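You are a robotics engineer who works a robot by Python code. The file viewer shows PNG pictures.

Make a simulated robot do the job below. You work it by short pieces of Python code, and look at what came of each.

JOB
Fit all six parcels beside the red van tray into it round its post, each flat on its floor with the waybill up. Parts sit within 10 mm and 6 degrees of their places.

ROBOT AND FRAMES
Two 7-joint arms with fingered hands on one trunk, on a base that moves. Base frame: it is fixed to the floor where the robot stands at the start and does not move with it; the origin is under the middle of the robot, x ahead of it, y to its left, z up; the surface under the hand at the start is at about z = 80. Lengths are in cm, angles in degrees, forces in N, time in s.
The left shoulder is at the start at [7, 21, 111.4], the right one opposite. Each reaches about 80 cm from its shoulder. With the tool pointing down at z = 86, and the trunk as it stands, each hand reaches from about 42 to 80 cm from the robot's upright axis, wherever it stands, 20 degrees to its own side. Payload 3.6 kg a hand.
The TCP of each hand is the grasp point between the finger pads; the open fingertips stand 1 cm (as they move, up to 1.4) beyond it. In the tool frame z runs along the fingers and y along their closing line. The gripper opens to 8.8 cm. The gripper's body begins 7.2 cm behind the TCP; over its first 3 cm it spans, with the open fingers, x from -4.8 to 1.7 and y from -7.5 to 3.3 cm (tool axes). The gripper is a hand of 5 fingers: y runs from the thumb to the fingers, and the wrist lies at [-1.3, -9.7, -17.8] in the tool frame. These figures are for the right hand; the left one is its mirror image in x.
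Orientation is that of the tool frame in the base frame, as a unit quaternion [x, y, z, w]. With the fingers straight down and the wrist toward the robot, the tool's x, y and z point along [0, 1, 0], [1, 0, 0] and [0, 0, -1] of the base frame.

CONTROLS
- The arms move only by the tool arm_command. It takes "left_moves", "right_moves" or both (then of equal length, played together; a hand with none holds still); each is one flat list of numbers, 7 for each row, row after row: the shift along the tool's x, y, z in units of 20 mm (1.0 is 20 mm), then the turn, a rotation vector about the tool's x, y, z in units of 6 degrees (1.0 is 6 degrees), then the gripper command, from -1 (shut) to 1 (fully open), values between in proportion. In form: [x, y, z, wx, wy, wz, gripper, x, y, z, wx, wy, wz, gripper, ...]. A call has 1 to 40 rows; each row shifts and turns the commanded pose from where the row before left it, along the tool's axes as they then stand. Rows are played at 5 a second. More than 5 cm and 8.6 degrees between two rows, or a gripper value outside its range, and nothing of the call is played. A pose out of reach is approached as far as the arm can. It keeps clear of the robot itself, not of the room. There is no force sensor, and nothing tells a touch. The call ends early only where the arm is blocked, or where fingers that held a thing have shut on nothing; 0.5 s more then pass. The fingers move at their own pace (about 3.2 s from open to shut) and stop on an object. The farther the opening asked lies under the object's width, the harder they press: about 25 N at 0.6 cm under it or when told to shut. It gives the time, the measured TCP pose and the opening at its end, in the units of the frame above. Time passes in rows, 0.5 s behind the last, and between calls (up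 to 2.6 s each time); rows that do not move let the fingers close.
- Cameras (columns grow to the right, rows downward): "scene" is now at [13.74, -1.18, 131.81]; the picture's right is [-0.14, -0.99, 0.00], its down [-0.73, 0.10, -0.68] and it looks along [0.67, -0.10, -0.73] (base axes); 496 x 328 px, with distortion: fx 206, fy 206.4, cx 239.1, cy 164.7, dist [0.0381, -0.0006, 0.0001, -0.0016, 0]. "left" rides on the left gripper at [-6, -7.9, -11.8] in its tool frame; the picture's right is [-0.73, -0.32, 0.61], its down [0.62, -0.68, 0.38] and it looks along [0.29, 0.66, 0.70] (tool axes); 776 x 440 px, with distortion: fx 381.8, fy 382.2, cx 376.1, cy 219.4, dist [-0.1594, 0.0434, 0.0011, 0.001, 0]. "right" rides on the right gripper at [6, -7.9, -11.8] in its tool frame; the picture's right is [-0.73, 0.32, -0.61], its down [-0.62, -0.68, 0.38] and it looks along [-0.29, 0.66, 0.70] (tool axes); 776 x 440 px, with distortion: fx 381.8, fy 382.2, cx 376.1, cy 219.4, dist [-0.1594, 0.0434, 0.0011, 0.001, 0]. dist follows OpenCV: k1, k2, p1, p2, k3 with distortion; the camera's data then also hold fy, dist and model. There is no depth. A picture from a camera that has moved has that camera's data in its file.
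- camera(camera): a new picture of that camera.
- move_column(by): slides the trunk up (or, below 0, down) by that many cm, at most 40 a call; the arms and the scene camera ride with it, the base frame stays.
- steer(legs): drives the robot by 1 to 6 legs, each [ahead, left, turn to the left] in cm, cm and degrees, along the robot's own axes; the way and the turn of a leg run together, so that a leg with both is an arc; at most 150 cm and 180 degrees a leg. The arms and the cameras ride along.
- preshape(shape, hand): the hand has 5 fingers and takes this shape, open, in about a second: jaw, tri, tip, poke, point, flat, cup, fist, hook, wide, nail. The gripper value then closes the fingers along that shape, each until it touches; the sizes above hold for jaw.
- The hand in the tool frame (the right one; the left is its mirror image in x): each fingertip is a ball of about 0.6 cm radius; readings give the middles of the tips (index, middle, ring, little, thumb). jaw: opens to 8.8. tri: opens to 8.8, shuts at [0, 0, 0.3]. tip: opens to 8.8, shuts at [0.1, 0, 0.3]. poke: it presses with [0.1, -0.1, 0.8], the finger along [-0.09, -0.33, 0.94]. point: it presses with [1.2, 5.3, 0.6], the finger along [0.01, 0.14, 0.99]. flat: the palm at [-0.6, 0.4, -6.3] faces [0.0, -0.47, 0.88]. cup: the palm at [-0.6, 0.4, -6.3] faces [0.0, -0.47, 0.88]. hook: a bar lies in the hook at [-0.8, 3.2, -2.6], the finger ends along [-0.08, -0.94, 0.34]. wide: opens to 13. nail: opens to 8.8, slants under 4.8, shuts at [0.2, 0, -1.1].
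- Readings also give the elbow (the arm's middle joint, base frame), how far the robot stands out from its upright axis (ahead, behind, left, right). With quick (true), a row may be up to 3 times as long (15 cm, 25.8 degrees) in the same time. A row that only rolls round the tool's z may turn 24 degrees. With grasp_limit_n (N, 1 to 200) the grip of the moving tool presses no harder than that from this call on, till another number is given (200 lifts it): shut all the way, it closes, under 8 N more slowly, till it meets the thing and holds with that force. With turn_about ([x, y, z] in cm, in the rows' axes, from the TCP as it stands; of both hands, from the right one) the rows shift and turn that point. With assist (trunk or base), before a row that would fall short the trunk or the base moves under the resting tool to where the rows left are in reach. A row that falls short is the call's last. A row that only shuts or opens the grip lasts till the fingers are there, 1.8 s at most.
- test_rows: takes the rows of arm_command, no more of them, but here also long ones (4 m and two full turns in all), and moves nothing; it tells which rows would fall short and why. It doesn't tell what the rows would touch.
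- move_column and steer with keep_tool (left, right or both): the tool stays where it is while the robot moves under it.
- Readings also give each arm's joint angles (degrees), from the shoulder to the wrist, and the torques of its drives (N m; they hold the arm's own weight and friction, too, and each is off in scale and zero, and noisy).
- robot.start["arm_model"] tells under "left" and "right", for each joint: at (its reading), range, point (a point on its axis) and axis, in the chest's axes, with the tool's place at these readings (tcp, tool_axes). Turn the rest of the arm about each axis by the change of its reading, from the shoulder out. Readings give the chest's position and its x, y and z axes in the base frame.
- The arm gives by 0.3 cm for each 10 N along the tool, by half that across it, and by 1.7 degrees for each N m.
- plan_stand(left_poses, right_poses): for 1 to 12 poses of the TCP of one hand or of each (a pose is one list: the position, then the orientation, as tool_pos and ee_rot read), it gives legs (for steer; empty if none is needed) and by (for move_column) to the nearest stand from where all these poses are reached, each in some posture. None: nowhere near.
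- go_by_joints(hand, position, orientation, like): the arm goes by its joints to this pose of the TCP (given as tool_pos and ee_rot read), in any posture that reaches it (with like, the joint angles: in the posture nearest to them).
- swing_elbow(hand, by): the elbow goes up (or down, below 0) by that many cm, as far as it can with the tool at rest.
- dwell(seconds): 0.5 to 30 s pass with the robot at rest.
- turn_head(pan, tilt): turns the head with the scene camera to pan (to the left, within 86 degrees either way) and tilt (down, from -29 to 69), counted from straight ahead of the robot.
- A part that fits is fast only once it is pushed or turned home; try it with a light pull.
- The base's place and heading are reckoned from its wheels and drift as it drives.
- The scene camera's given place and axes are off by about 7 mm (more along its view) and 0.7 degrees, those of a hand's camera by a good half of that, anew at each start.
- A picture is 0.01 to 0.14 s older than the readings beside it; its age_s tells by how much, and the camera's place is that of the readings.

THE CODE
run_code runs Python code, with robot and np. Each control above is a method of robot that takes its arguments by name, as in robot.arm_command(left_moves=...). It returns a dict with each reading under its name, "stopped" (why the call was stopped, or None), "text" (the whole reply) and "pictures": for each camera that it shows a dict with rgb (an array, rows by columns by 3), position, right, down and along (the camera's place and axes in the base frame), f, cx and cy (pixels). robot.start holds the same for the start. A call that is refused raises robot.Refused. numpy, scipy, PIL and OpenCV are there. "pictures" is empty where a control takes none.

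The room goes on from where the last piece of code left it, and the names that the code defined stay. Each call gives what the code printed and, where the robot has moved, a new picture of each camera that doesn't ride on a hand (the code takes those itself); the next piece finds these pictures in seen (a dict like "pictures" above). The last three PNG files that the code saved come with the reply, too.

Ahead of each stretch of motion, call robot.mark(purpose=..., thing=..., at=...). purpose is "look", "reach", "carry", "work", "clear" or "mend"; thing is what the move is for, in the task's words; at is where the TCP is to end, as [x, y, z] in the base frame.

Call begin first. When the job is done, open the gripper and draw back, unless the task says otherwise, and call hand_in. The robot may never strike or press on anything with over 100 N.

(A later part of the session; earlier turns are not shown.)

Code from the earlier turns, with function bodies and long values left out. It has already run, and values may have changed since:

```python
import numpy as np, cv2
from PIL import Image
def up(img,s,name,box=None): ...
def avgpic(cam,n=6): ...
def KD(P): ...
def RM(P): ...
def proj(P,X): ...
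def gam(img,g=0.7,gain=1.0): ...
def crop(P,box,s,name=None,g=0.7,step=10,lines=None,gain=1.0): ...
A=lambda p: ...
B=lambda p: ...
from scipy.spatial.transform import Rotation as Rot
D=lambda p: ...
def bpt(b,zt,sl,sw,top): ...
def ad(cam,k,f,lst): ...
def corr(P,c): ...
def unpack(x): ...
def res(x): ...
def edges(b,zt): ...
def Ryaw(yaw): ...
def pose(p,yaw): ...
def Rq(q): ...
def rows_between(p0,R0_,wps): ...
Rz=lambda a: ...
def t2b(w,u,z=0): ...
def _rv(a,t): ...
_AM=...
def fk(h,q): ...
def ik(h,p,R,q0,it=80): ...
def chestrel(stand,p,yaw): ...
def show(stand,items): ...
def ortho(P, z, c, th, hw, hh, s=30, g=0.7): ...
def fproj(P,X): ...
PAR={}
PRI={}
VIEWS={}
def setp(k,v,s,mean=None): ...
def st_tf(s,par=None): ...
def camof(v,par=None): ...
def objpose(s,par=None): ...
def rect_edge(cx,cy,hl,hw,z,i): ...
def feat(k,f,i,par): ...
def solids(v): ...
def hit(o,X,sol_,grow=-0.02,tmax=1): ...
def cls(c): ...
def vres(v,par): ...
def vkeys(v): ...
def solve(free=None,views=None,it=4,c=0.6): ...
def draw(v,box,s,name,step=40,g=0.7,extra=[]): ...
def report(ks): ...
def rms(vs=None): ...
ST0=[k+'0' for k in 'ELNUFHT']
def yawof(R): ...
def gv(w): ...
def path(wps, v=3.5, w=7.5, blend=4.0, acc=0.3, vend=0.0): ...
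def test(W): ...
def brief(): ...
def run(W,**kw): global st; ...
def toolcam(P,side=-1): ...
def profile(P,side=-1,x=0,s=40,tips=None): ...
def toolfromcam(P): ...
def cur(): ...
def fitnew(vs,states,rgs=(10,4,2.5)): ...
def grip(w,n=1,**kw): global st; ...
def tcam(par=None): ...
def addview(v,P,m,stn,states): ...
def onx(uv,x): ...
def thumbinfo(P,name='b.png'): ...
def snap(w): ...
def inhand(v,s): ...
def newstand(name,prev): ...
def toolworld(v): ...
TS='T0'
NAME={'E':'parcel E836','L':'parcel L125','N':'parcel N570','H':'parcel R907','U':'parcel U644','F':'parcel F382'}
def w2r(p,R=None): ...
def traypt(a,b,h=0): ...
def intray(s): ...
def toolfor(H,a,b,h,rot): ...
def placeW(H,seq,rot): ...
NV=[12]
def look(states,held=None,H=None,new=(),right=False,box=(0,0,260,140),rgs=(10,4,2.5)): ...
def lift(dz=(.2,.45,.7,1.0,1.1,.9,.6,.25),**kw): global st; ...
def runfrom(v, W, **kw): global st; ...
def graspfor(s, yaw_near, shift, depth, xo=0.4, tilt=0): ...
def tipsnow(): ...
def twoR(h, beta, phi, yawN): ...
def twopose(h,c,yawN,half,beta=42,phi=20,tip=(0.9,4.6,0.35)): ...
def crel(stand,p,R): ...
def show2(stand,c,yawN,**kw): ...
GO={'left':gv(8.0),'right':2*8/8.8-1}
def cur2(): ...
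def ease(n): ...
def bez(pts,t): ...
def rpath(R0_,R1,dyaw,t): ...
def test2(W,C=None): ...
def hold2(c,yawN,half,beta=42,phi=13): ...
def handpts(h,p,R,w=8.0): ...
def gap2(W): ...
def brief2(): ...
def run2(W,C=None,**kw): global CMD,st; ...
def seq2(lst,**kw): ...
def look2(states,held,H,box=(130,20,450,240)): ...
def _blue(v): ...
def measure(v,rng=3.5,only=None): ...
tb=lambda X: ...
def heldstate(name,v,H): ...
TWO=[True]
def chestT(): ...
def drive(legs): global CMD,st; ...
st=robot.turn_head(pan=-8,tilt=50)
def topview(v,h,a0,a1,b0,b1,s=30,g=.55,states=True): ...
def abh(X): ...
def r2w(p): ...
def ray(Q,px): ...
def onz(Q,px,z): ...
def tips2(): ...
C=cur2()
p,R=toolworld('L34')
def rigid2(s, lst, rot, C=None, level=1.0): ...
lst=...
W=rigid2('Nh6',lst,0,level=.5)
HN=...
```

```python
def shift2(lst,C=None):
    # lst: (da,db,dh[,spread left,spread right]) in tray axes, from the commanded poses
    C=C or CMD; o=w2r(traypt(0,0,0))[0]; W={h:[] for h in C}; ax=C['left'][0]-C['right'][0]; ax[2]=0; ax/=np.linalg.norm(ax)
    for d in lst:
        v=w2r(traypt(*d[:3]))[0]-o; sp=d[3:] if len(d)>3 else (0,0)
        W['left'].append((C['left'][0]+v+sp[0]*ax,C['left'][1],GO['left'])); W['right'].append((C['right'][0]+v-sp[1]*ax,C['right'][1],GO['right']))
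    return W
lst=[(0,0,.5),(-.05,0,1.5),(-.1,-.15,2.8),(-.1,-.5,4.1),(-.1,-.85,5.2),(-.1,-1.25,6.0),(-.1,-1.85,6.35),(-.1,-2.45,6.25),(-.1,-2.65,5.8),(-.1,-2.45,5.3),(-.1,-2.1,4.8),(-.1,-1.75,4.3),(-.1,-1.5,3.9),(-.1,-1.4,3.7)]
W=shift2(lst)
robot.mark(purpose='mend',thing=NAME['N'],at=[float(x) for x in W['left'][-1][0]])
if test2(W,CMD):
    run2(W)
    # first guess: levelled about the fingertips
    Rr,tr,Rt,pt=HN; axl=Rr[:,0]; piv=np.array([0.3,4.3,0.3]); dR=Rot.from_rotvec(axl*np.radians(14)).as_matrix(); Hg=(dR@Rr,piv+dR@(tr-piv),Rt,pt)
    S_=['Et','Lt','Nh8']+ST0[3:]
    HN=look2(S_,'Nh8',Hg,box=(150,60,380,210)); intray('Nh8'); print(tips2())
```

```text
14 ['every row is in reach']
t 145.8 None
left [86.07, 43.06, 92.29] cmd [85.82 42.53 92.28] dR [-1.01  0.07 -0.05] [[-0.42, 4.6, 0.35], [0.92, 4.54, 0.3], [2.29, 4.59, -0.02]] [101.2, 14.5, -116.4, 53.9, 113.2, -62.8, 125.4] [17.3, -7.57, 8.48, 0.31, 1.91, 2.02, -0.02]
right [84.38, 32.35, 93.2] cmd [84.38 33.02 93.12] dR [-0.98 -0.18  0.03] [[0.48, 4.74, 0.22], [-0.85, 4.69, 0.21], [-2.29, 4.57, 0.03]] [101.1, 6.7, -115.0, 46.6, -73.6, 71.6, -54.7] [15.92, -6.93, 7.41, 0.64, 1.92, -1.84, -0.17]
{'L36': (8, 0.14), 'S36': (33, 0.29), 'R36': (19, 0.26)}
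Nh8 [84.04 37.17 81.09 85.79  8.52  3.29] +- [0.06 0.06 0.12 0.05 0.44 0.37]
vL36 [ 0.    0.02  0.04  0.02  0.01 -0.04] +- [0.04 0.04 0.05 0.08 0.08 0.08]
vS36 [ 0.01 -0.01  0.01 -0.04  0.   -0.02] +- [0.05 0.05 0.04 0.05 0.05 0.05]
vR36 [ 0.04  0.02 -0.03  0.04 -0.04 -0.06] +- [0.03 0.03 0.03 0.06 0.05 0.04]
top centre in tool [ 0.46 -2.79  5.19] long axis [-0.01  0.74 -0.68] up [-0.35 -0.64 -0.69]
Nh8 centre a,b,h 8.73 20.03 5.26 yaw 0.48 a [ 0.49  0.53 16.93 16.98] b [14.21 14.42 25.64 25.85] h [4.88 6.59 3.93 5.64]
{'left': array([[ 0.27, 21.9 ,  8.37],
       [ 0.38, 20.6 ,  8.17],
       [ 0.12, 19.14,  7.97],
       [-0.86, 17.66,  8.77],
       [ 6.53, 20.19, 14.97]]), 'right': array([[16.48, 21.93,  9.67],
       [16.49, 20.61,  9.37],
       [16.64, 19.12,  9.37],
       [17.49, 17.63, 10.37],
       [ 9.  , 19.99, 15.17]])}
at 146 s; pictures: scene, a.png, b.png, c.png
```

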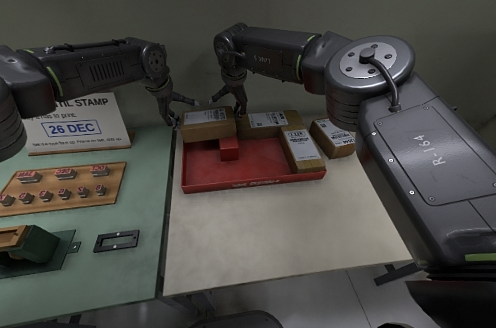

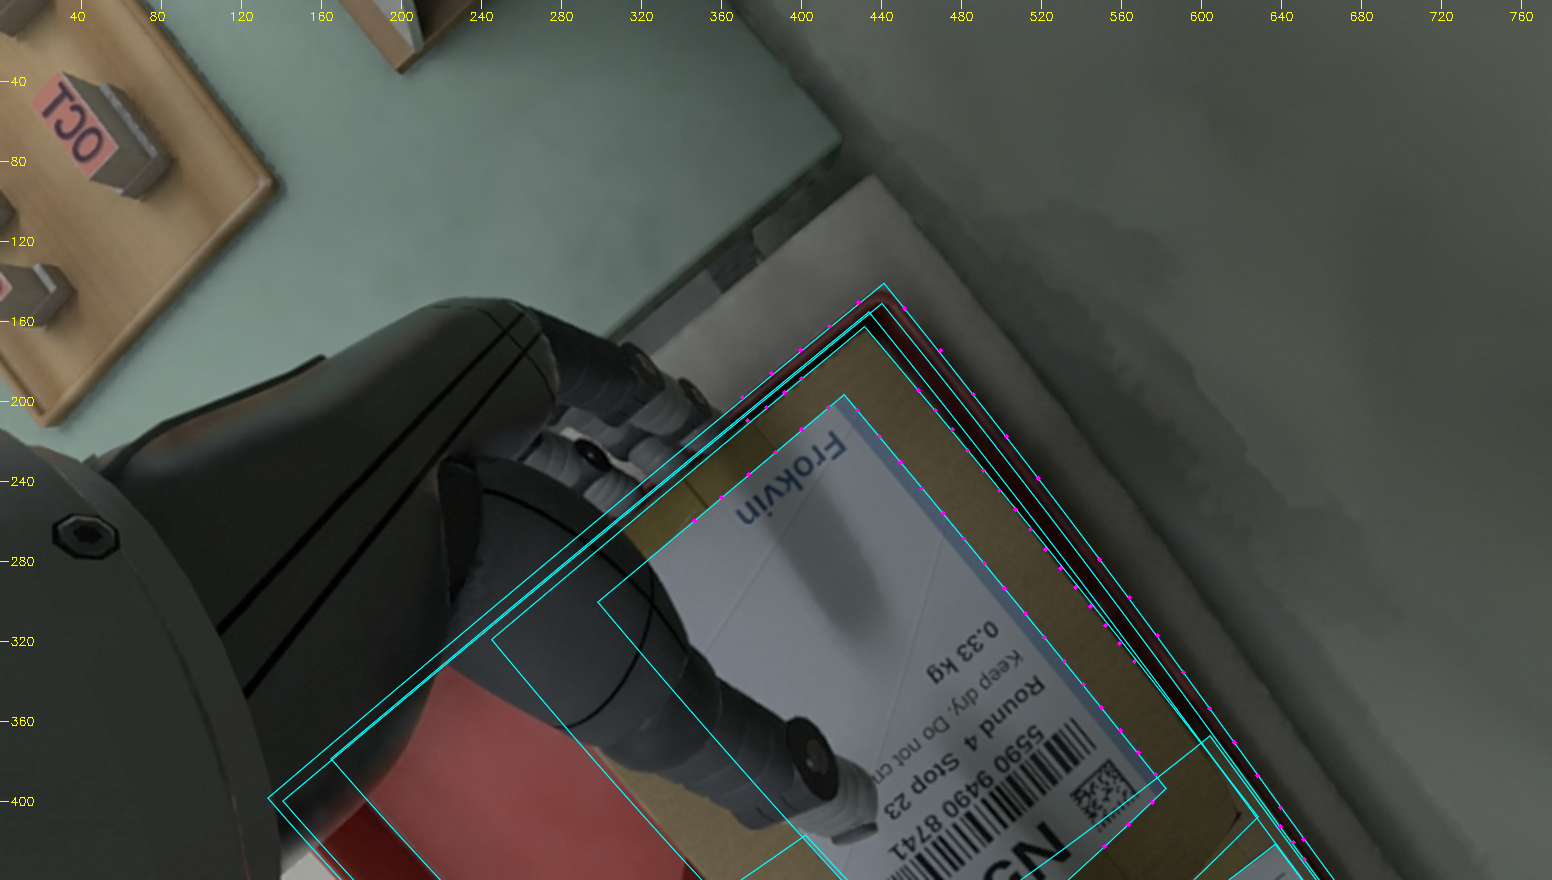

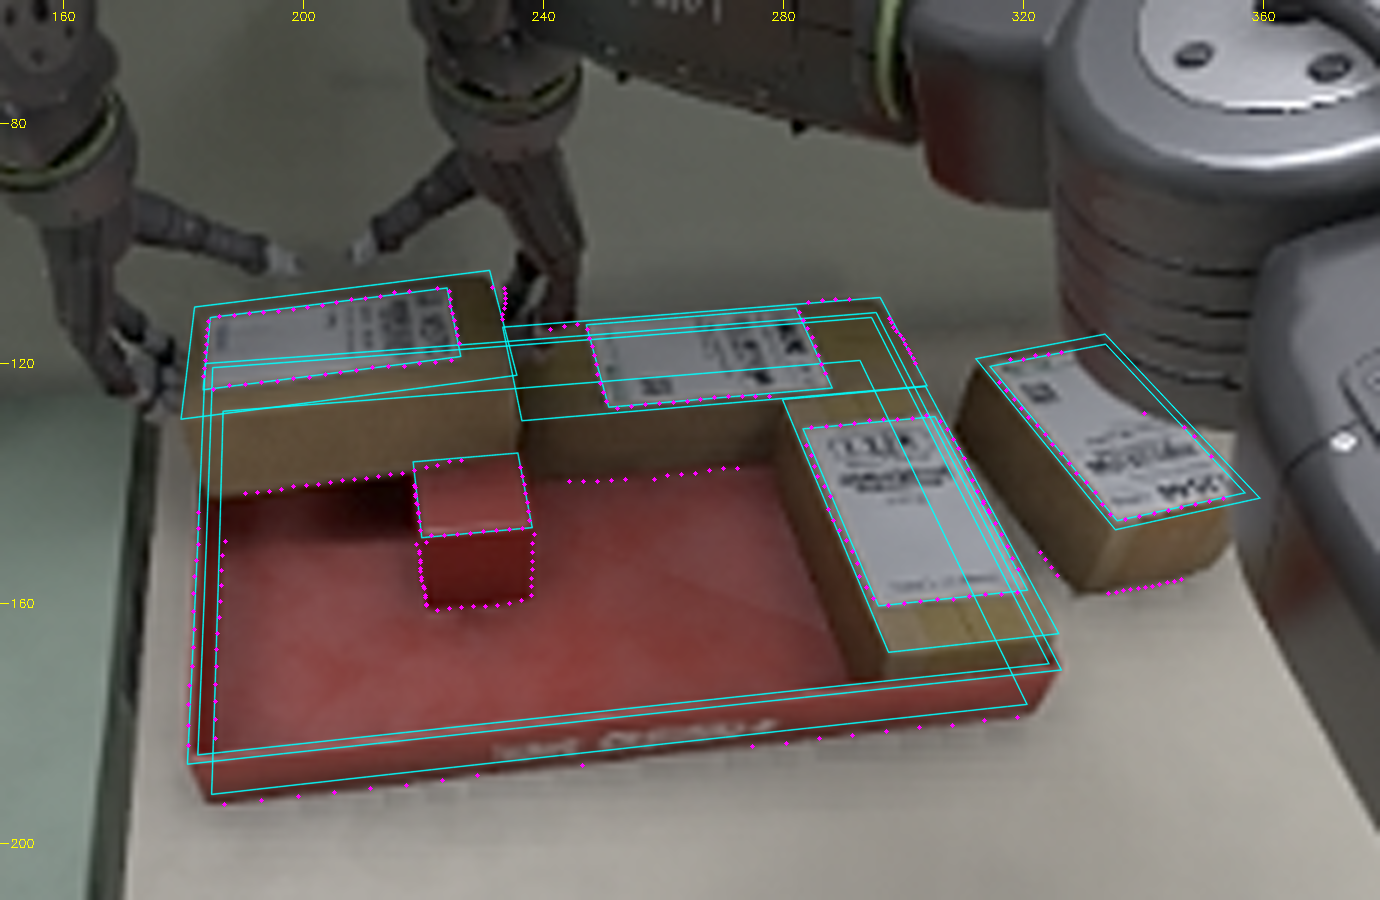

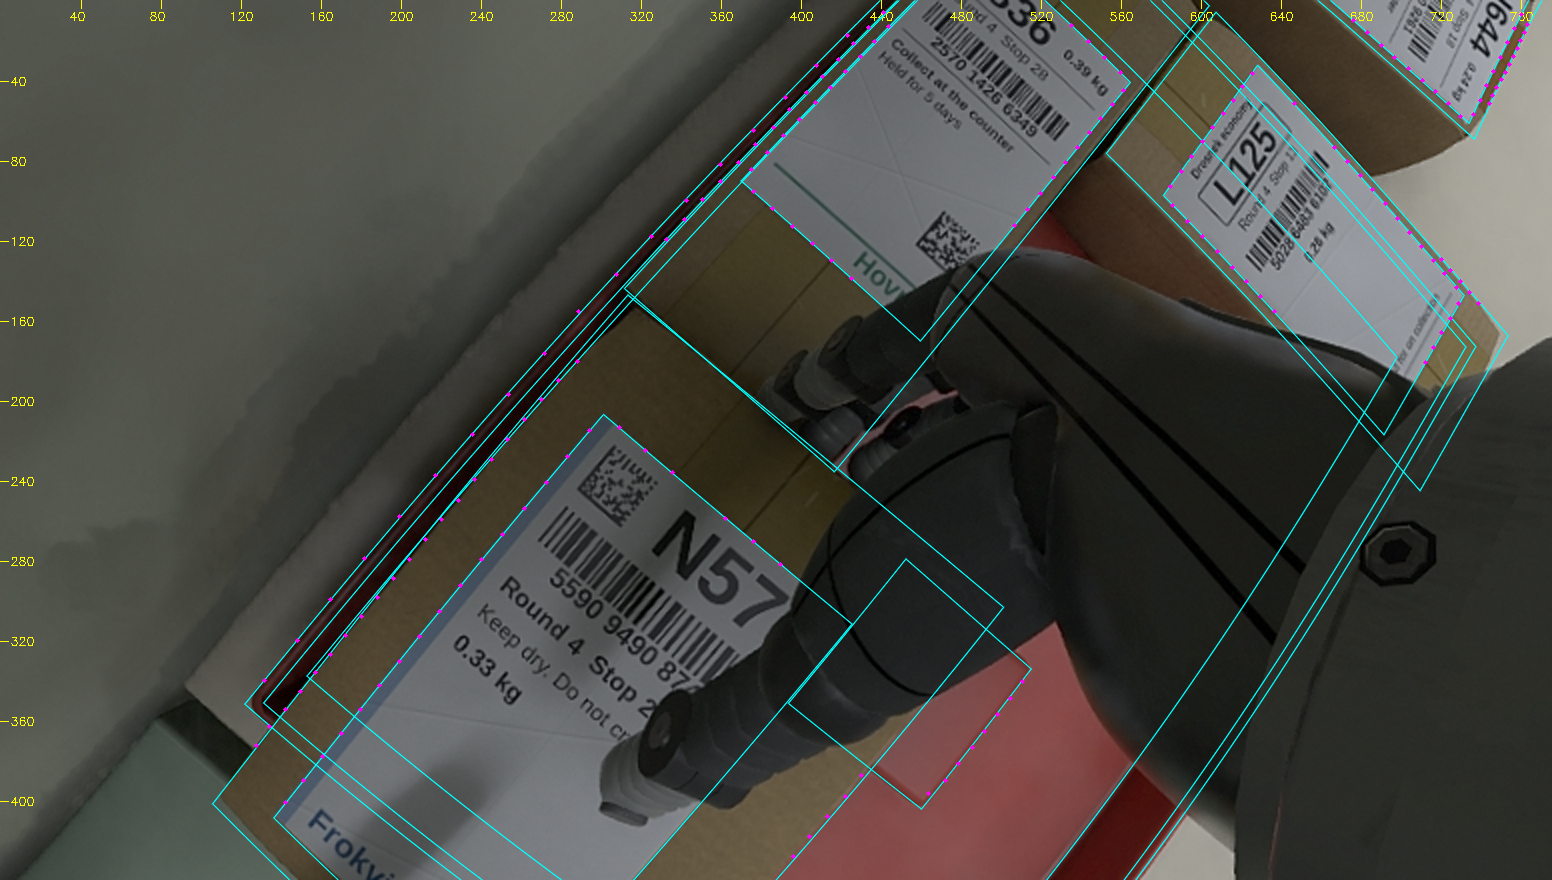

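```python
W=shift2([(0,.3,.15),(0,.8,.3),(0,1.3,.3),(0,1.6,.1),(0,1.65,-.2),(0,1.65,-.4)])
robot.mark(purpose='mend',thing=NAME['N'],at=[float(x) for x in W['left'][-1][0]])
run2(W)
Rr,tr,Rt,pt=HN; dR=Rot.from_rotvec(Rr[:,0]*np.radians(-6)).as_matrix(); Hg=(dR@Rr,piv+dR@(tr-piv),Rt,pt)
S_=['Et','Lt','Nh9']+ST0[3:]
HN=look2(S_,'Nh9',Hg,box=(150,60,380,210)); intray('Nh9'); print(tips2())
def corners(s):
    Ro,to=objpose(s); d=PAR['s'+s[0]]; return abh(np.array([Ro@[i*d[0]/2,j*d[1]/2,k*d[2]]+to for k in(0,1) for i in(-1,1) for j in(-1,1)]))
print(corners('Nh9'))
```

```text
t 147.7 None
left [87.74, 42.91, 91.79] cmd [87.44 42.26 91.88] dR [-1.01  0.07 -0.05] [[-0.49, 4.64, 0.23], [0.86, 4.51, 0.27], [2.36, 4.77, 0.0]] [98.1, 10.7, -114.7, 44.1, 113.9, -64.9, 120.4] [17.98, -7.88, 7.74, 0.63, 2.06, 1.66, -0.07]
right [86.14, 32.13, 92.68] cmd [86.01 32.76 92.72] dR [-0.88 -0.04  0.11] [[0.53, 4.64, 0.35], [-0.85, 4.69, 0.21], [-2.29, 4.57, 0.03]] [98.0, 2.2, -114.1, 35.3, -72.9, 73.0, -60.6] [17.01, -6.81, 6.59, 0.83, 2.02, -1.61, -0.15]
{'L37': (4, 0.09), 'S37': (36, 0.31), 'R37': (19, 0.28)}
Nh9 [86.45 36.83 80.86 85.03 -2.73  3.44] +- [0.07 0.06 0.13 0.05 0.5  0.43]
vL37 [-0.02  0.04  0.03  0.02  0.03 -0.01] +- [0.04 0.03 0.05 0.08 0.08 0.08]
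vS37 [ 0.01 -0.02  0.01 -0.03  0.    0.01] +- [0.05 0.05 0.04 0.05 0.04 0.04]
vR37 [ 0.05  0.01  0.02  0.05 -0.03 -0.05] +- [0.03 0.03 0.03 0.06 0.05 0.04]
top centre in tool [ 0.78 -2.64  5.25] long axis [-0.02  0.74 -0.67] up [-0.17 -0.67 -0.73]
Nh9 centre a,b,h 8.68 22.46 4.50 yaw 0.26 a [ 0.42  0.49 16.87 16.94] b [16.67 16.72 28.2  28.26] h [5.27 4.72 4.28 3.73]
{'left': array([[ 0.2 , 23.6 ,  8.07],
       [ 0.33, 22.2 ,  7.67],
       [ 0.06, 20.74,  7.47],
       [-0.82, 19.28,  8.37],
       [ 6.57, 21.81, 14.67]]), 'right': array([[16.32, 23.52,  9.37],
       [16.54, 22.23,  8.97],
       [16.66, 20.84,  8.97],
       [17.53, 19.26,  9.97],
       [ 9.04, 21.61, 14.77]])}
[[16.87 28.26  5.27]
 [16.94 16.72  4.72]
 [ 0.42 28.2   4.28]
 [ 0.49 16.67  3.73]
 [16.58 28.02 10.1 ]
 [16.65 16.49  9.55]
 [ 0.13 27.97  9.11]
 [ 0.2  16.44  8.56]]
at 148 s; pictures: scene, a.png, b.png, c.png
```

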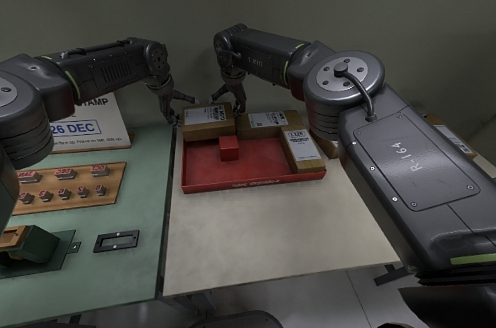

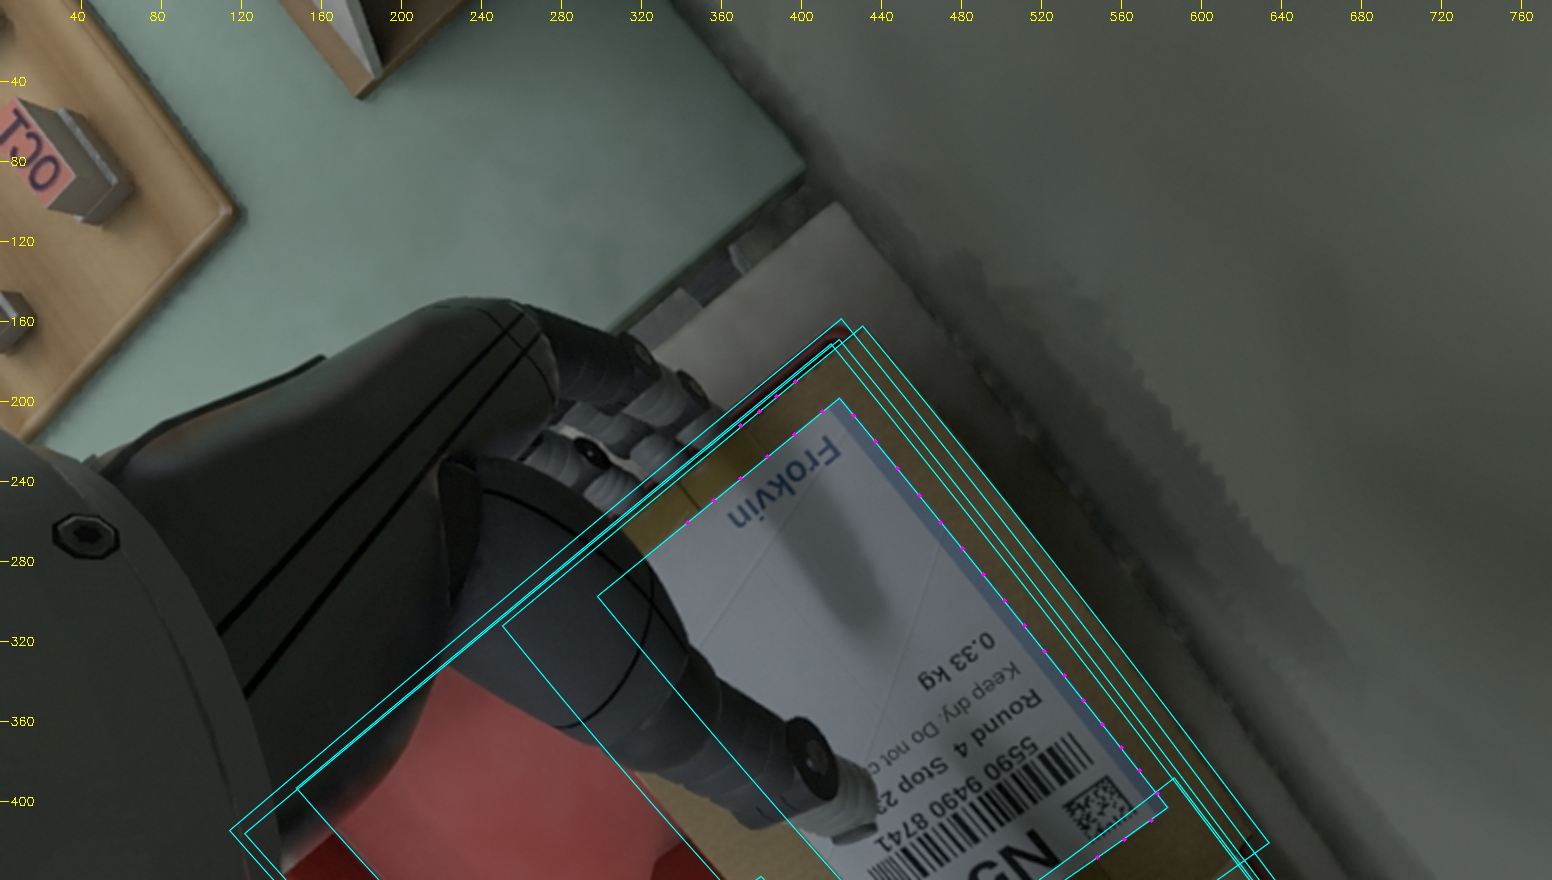

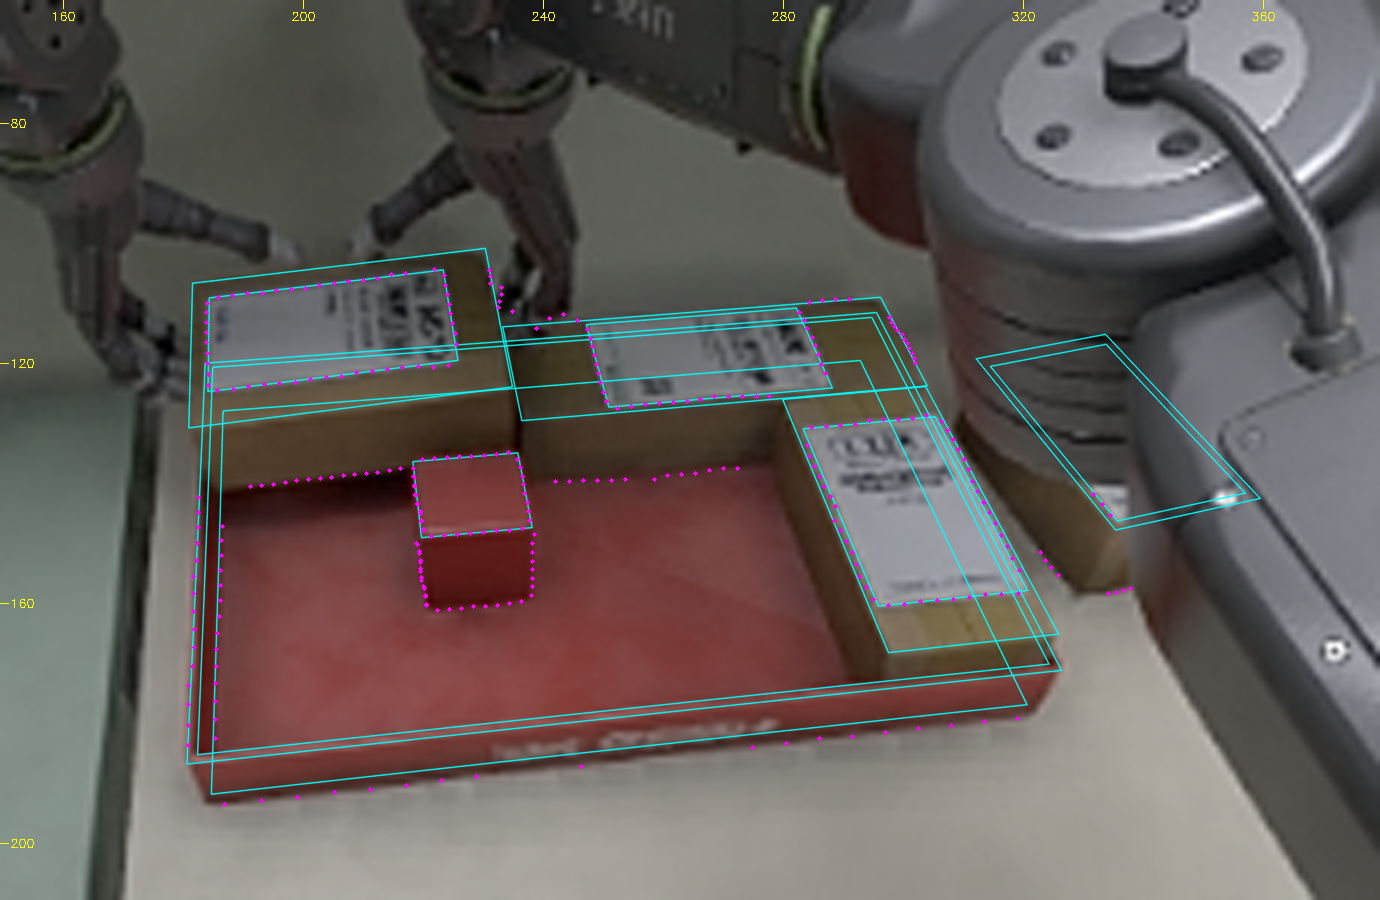

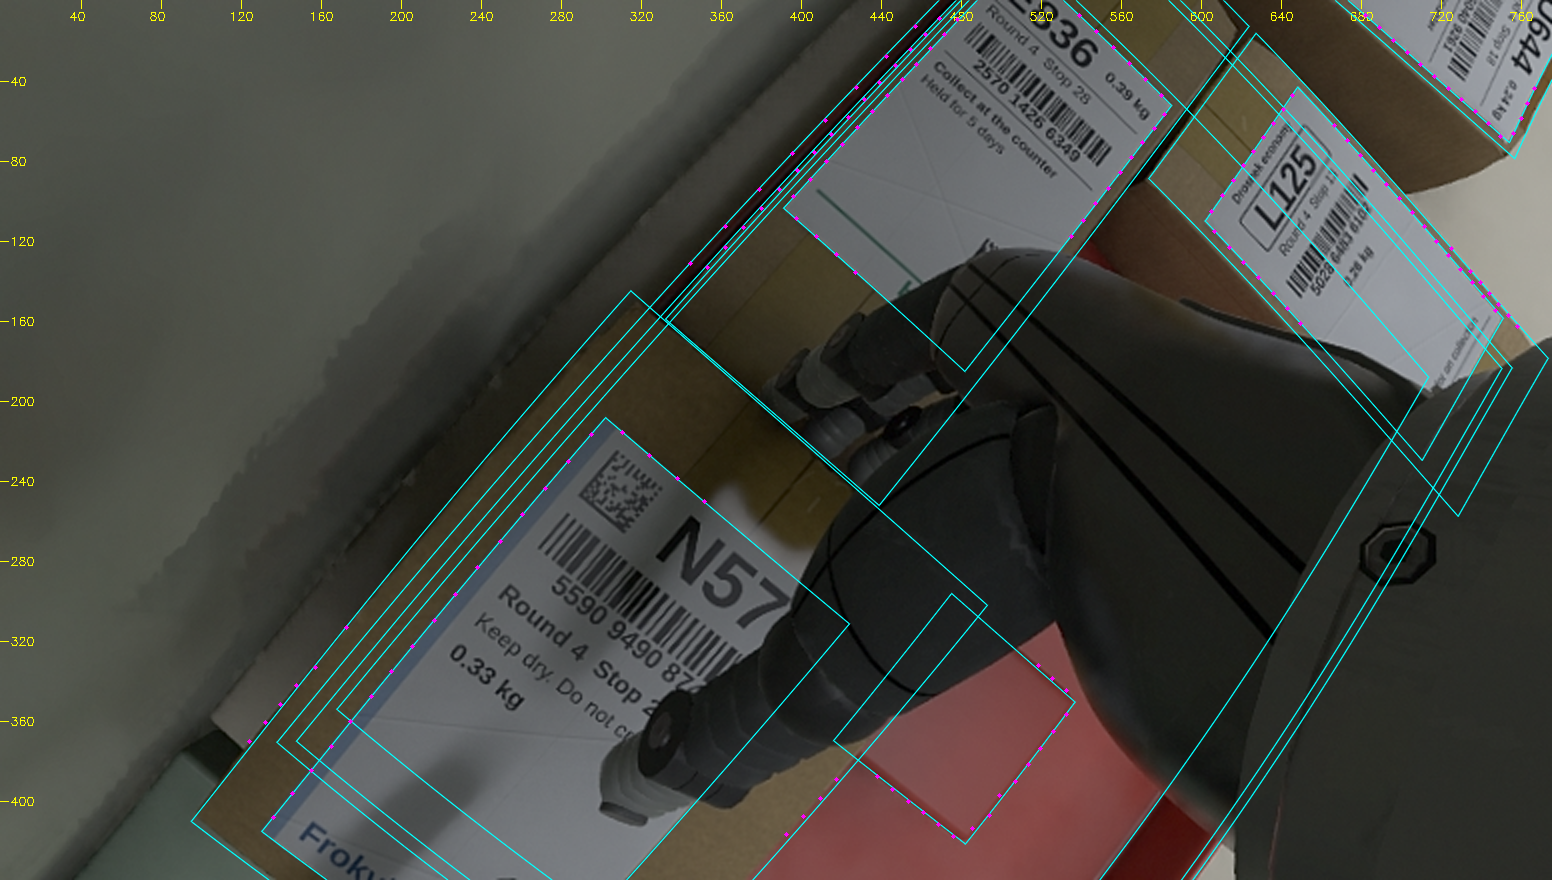

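```python
W=shift2([(.05,-.3,0),(.1,-.62,-.1),(.12,-.72,-.4),(.12,-.73,-.9),(.12,-.73,-1.5),(.12,-.72,-2.1),(.12,-.68,-2.6),(.12,-.62,-3.0),(.12,-.58,-3.2)])
robot.mark(purpose='carry',thing=NAME['N'],at=[float(x) for x in W['left'][-1][0]])
run2(W)
S_=['Et','Lt','Nh10']+ST0[3:]
HN=look2(S_,'Nh10',HN,box=(150,60,380,210)); intray('Nh10'); print(tips2()); print(corners('Nh10'))
```

```text
t 150.1 None
left [87.2, 42.77, 88.57] cmd [86.85 42.24 88.68] dR [-1.03 -0.08 -0.11] [[-0.54, 4.57, 0.33], [0.86, 4.51, 0.27], [2.45, 4.69, 0.07]] [96.1, 11.1, -117.0, 46.3, 113.9, -60.7, 121.6] [17.83, -8.47, 8.32, 0.79, 2.07, 1.82, -0.08]
right [85.41, 32.1, 89.55] cmd [85.42 32.73 89.52] dR [-0.97 -0.07 -0.01] [[0.42, 4.58, 0.27], [-0.86, 4.61, 0.36], [-2.29, 4.57, 0.03]] [96.0, 4.2, -115.2, 40.0, -74.5, 69.2, -57.6] [16.87, -7.88, 7.23, 0.97, 2.04, -1.75, -0.18]
{'L38': (6, 0.11), 'S38': (33, 0.29), 'R38': (14, 0.18)}
Nh10 [85.83 36.74 80.62 81.91 -1.96  4.21] +- [0.07 0.06 0.12 0.06 0.49 0.43]
vL38 [-0.08 -0.04  0.06 -0.03  0.07  0.01] +- [0.03 0.03 0.05 0.08 0.08 0.08]
vS38 [ 0.   -0.01  0.01 -0.04  0.   -0.01] +- [0.05 0.05 0.04 0.05 0.04 0.04]
vR38 [ 0.06  0.07  0.01  0.1  -0.03 -0.04] +- [0.03 0.03 0.03 0.07 0.05 0.04]
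top centre in tool [ 0.82 -2.6   5.26] long axis [-0.02  0.75 -0.66] up [-0.18 -0.65 -0.74]
Nh10 centre a,b,h 8.86 21.86 1.37 yaw 0.03 a [ 0.63  0.65 17.06 17.08] b [16.09 16.1  27.62 27.63] h [2.17 1.78 0.96 0.57]
{'left': array([[ 0.39, 23.01,  4.76],
       [ 0.42, 21.59,  4.46],
       [ 0.25, 20.15,  4.26],
       [-0.72, 18.67,  5.16],
       [ 6.66, 21.2 , 11.36]]), 'right': array([[16.41, 22.91,  6.16],
       [16.53, 21.61,  5.86],
       [16.75, 20.23,  5.76],
       [17.62, 18.65,  6.76],
       [ 9.13, 21.  , 11.56]])}
[[17.06 27.62  2.17]
 [17.08 16.09  1.78]
 [ 0.63 27.63  0.96]
 [ 0.65 16.1   0.57]
 [16.71 27.45  7.  ]
 [16.73 15.92  6.61]
 [ 0.27 27.46  5.79]
 [ 0.3  15.93  5.4 ]]
at 150 s; pictures: scene, a.png, b.png, c.png
```

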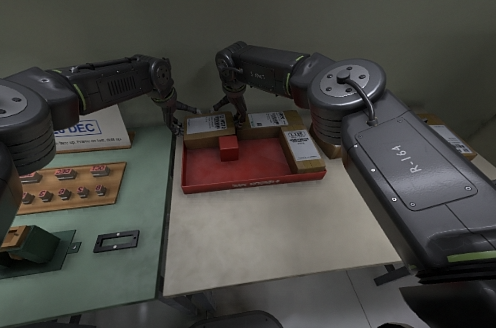

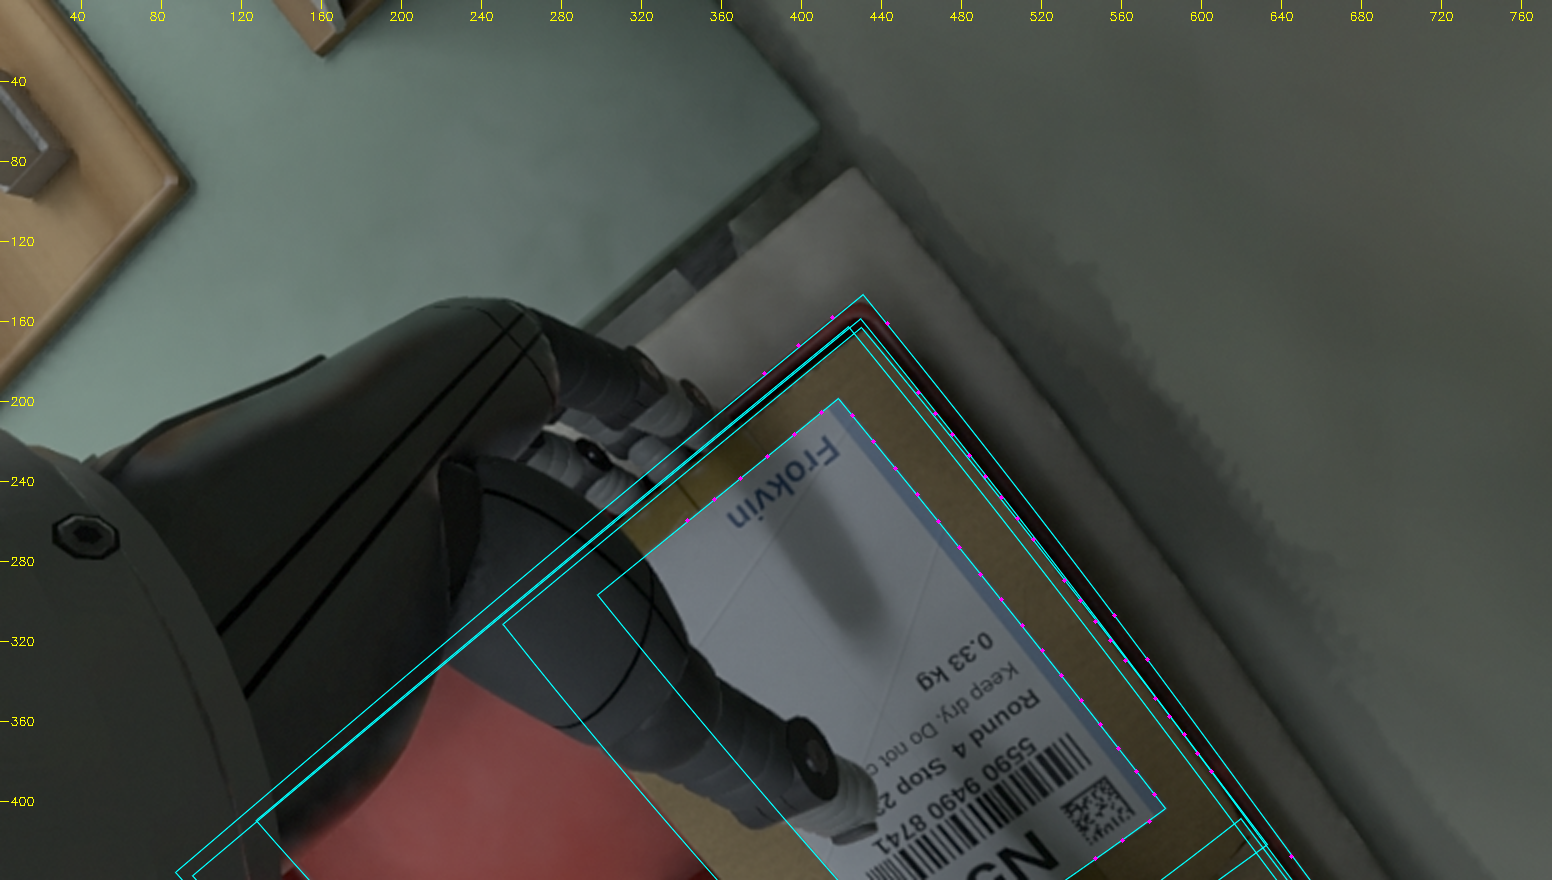

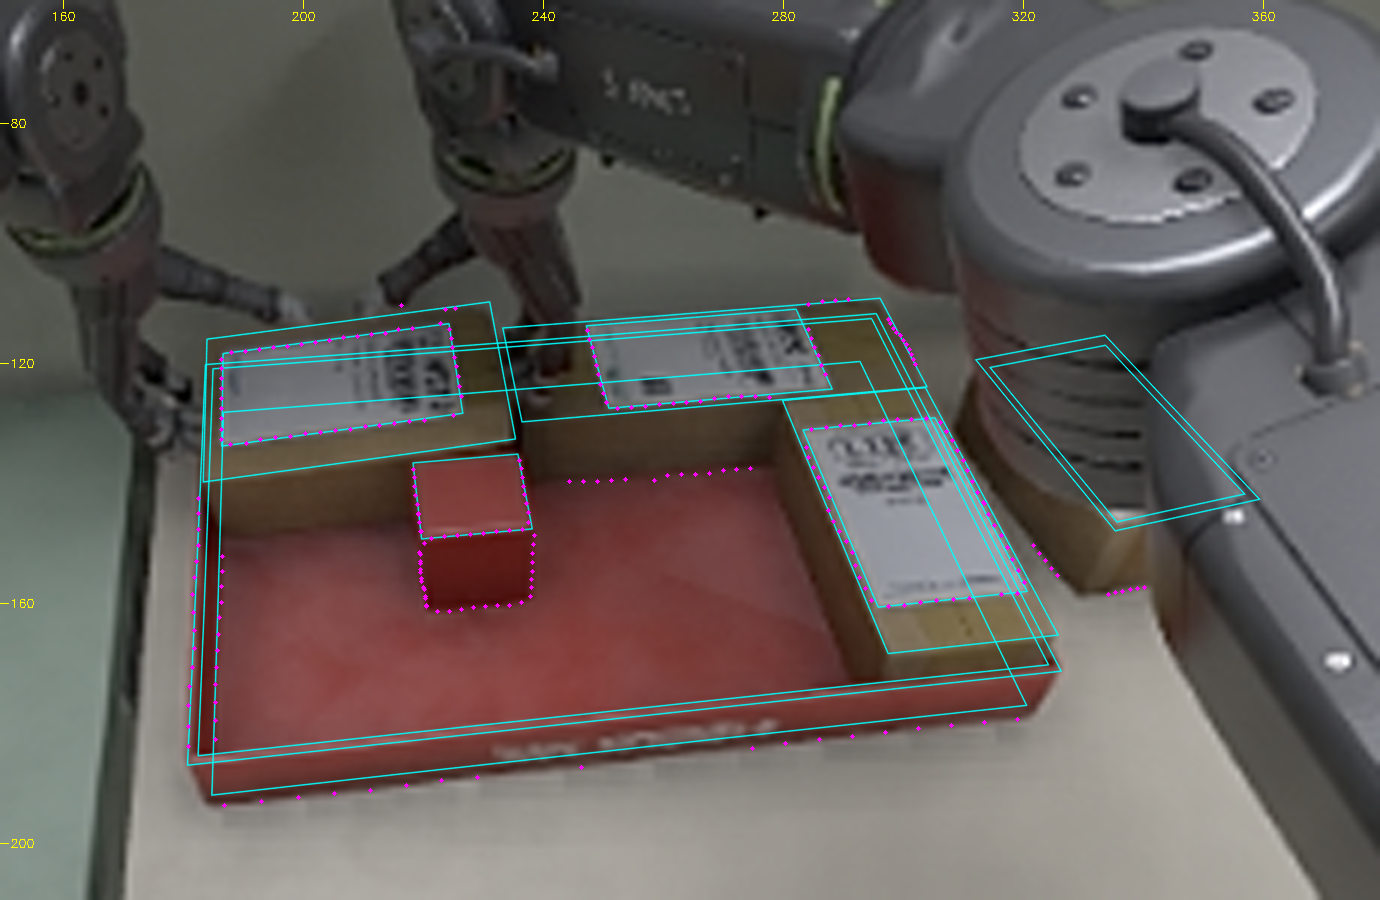

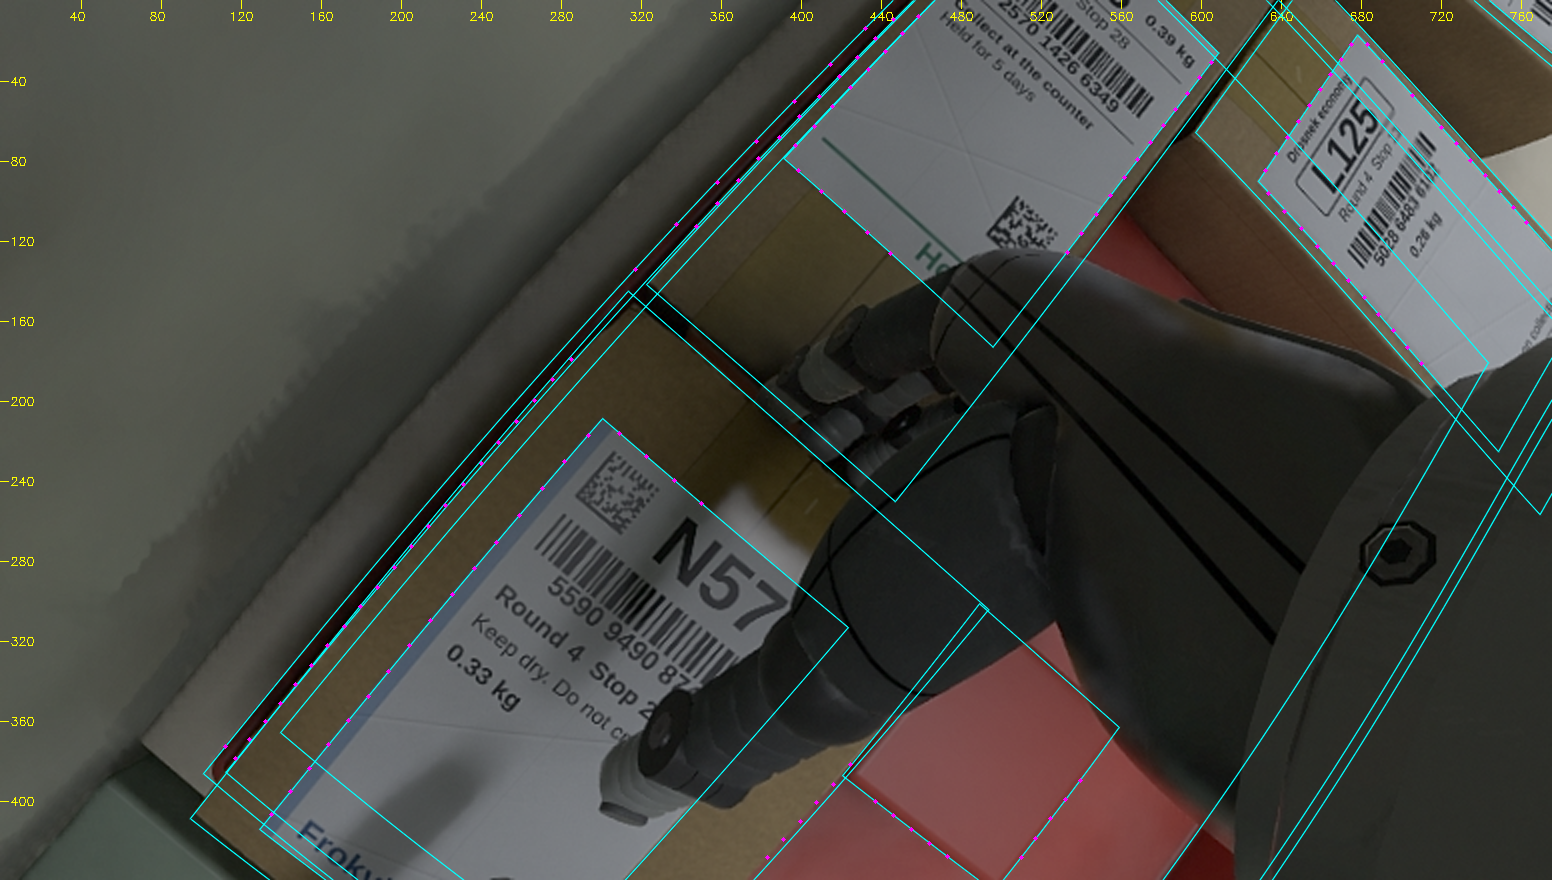

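```python
W=shift2([(0,0,0,s,s) for s in(.2,.42,.58,.7,.8,.9,1.0)]+[(0,0,.1,1.2,1.2),(0,0,.35,1.45,1.45)])
robot.mark(purpose='clear',thing=NAME['N'],at=[float(x) for x in W['left'][-1][0]])
run2(W)
setp('Nt',PAR['Nh10'][:3],[1,1,3]); S_=['Et','Lt','Nt']+ST0[3:]
look(S_,new=['Nt'],right=True,box=(150,60,380,210),rgs=(12,6,3.5)); draw('R%d'%NV[0],(0,0,776,440),2,'c.png')
for s in S_[:3]: intray(s)
for v in VIEWS:
    for s in VIEWS[v]['states']:
        if v[0]=='L' and s[:2] in('Eh','Lh') or (v[0]=='L' and s in('Nh1','Nh2')): print(v,s,end=' '); inhand(v,s)
```

```text
t 153.3 None
left [87.07, 43.75, 89.03] cmd [87.07 43.67 89.03] dR [-0.03  0.    0.02] [[-0.43, 4.57, 0.38], [0.86, 4.51, 0.27], [2.35, 4.57, 0.09]] [96.5, 13.4, -116.3, 48.4, 113.8, -60.4, 121.1] [16.95, 0.08, 3.6, -1.57, 0.04, 0.26, 0.08]
right [85.06, 31.4, 89.8] cmd [85.2  31.3  89.87] dR [-0.1  -0.17 -0.23] [[0.51, 4.58, 0.3], [-0.86, 4.61, 0.36], [-2.29, 4.57, 0.03]] [96.7, 6.6, -114.9, 43.0, -74.5, 68.5, -57.5] [17.4, 0.78, 3.44, -2.11, -0.14, -0.24, -0.01]
{'L39': (5, 0.14), 'S39': (31, 0.31), 'R39': (18, 0.2)}
Nt [85.94 36.92 81.92] +- [0.05 0.05 0.11]
vL39 [-0.01  0.03 -0.04  0.05 -0.01 -0.  ] +- [0.03 0.03 0.03 0.08 0.08 0.08]
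vS39 [ 0.03 -0.01  0.04 -0.04  0.04 -0.02] +- [0.05 0.05 0.04 0.05 0.04 0.04]
vR39 [ 0.02  0.03 -0.01  0.01  0.05 -0.06] +- [0.03 0.03 0.02 0.06 0.05 0.04]
Et centre a,b,h 29.21 23.35 -0.00 yaw 0.19 a [17.47 17.5  40.92 40.95] b [19.05 19.13 27.57 27.65] h [-0. -0. -0. -0.]
Lt centre a,b,h 36.55 9.58 -0.00 yaw -89.65 a [32.3  32.41 40.69 40.8 ] b [ 0.36  0.41 18.76 18.81] h [-0. -0. -0. -0.]
Nt centre a,b,h 8.67 21.93 -0.00 yaw 1.35 a [ 0.29  0.56 16.77 17.04] b [15.97 16.35 27.5  27.89] h [-0. -0. -0. -0.]
L10 Eh1 top centre in tool [ 0.21  0.69 -1.04] long axis [ 1.   -0.02 -0.03] up [-0.03 -0.01 -1.  ]
L11 Eh2 top centre in tool [ 0.23  0.69 -1.07] long axis [ 1.   -0.02  0.01] up [ 0.01 -0.   -1.  ]
L12 Eh3 top centre in tool [ 0.25  0.68 -0.99] long axis [ 1.   -0.02  0.04] up [ 0.04 -0.   -1.  ]
L13 Eh4 top centre in tool [ 0.25  0.68 -1.03] long axis [ 1.   -0.02  0.03] up [ 0.03 -0.   -1.  ]
L16 Lh1 top centre in tool [ 0.08  0.38 -0.95] long axis [ 1.   -0.01 -0.03] up [-0.03  0.01 -1.  ]
L17 Lh2 top centre in tool [ 0.07  0.38 -1.02] long axis [ 1.   -0.02 -0.02] up [-0.02  0.01 -1.  ]
L18 Lh3 top centre in tool [ 0.06  0.37 -1.03] long axis [ 1.   -0.02 -0.02] up [-0.02  0.01 -1.  ]
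at 153 s; pictures: scene, a.png, b.png, c.png
```

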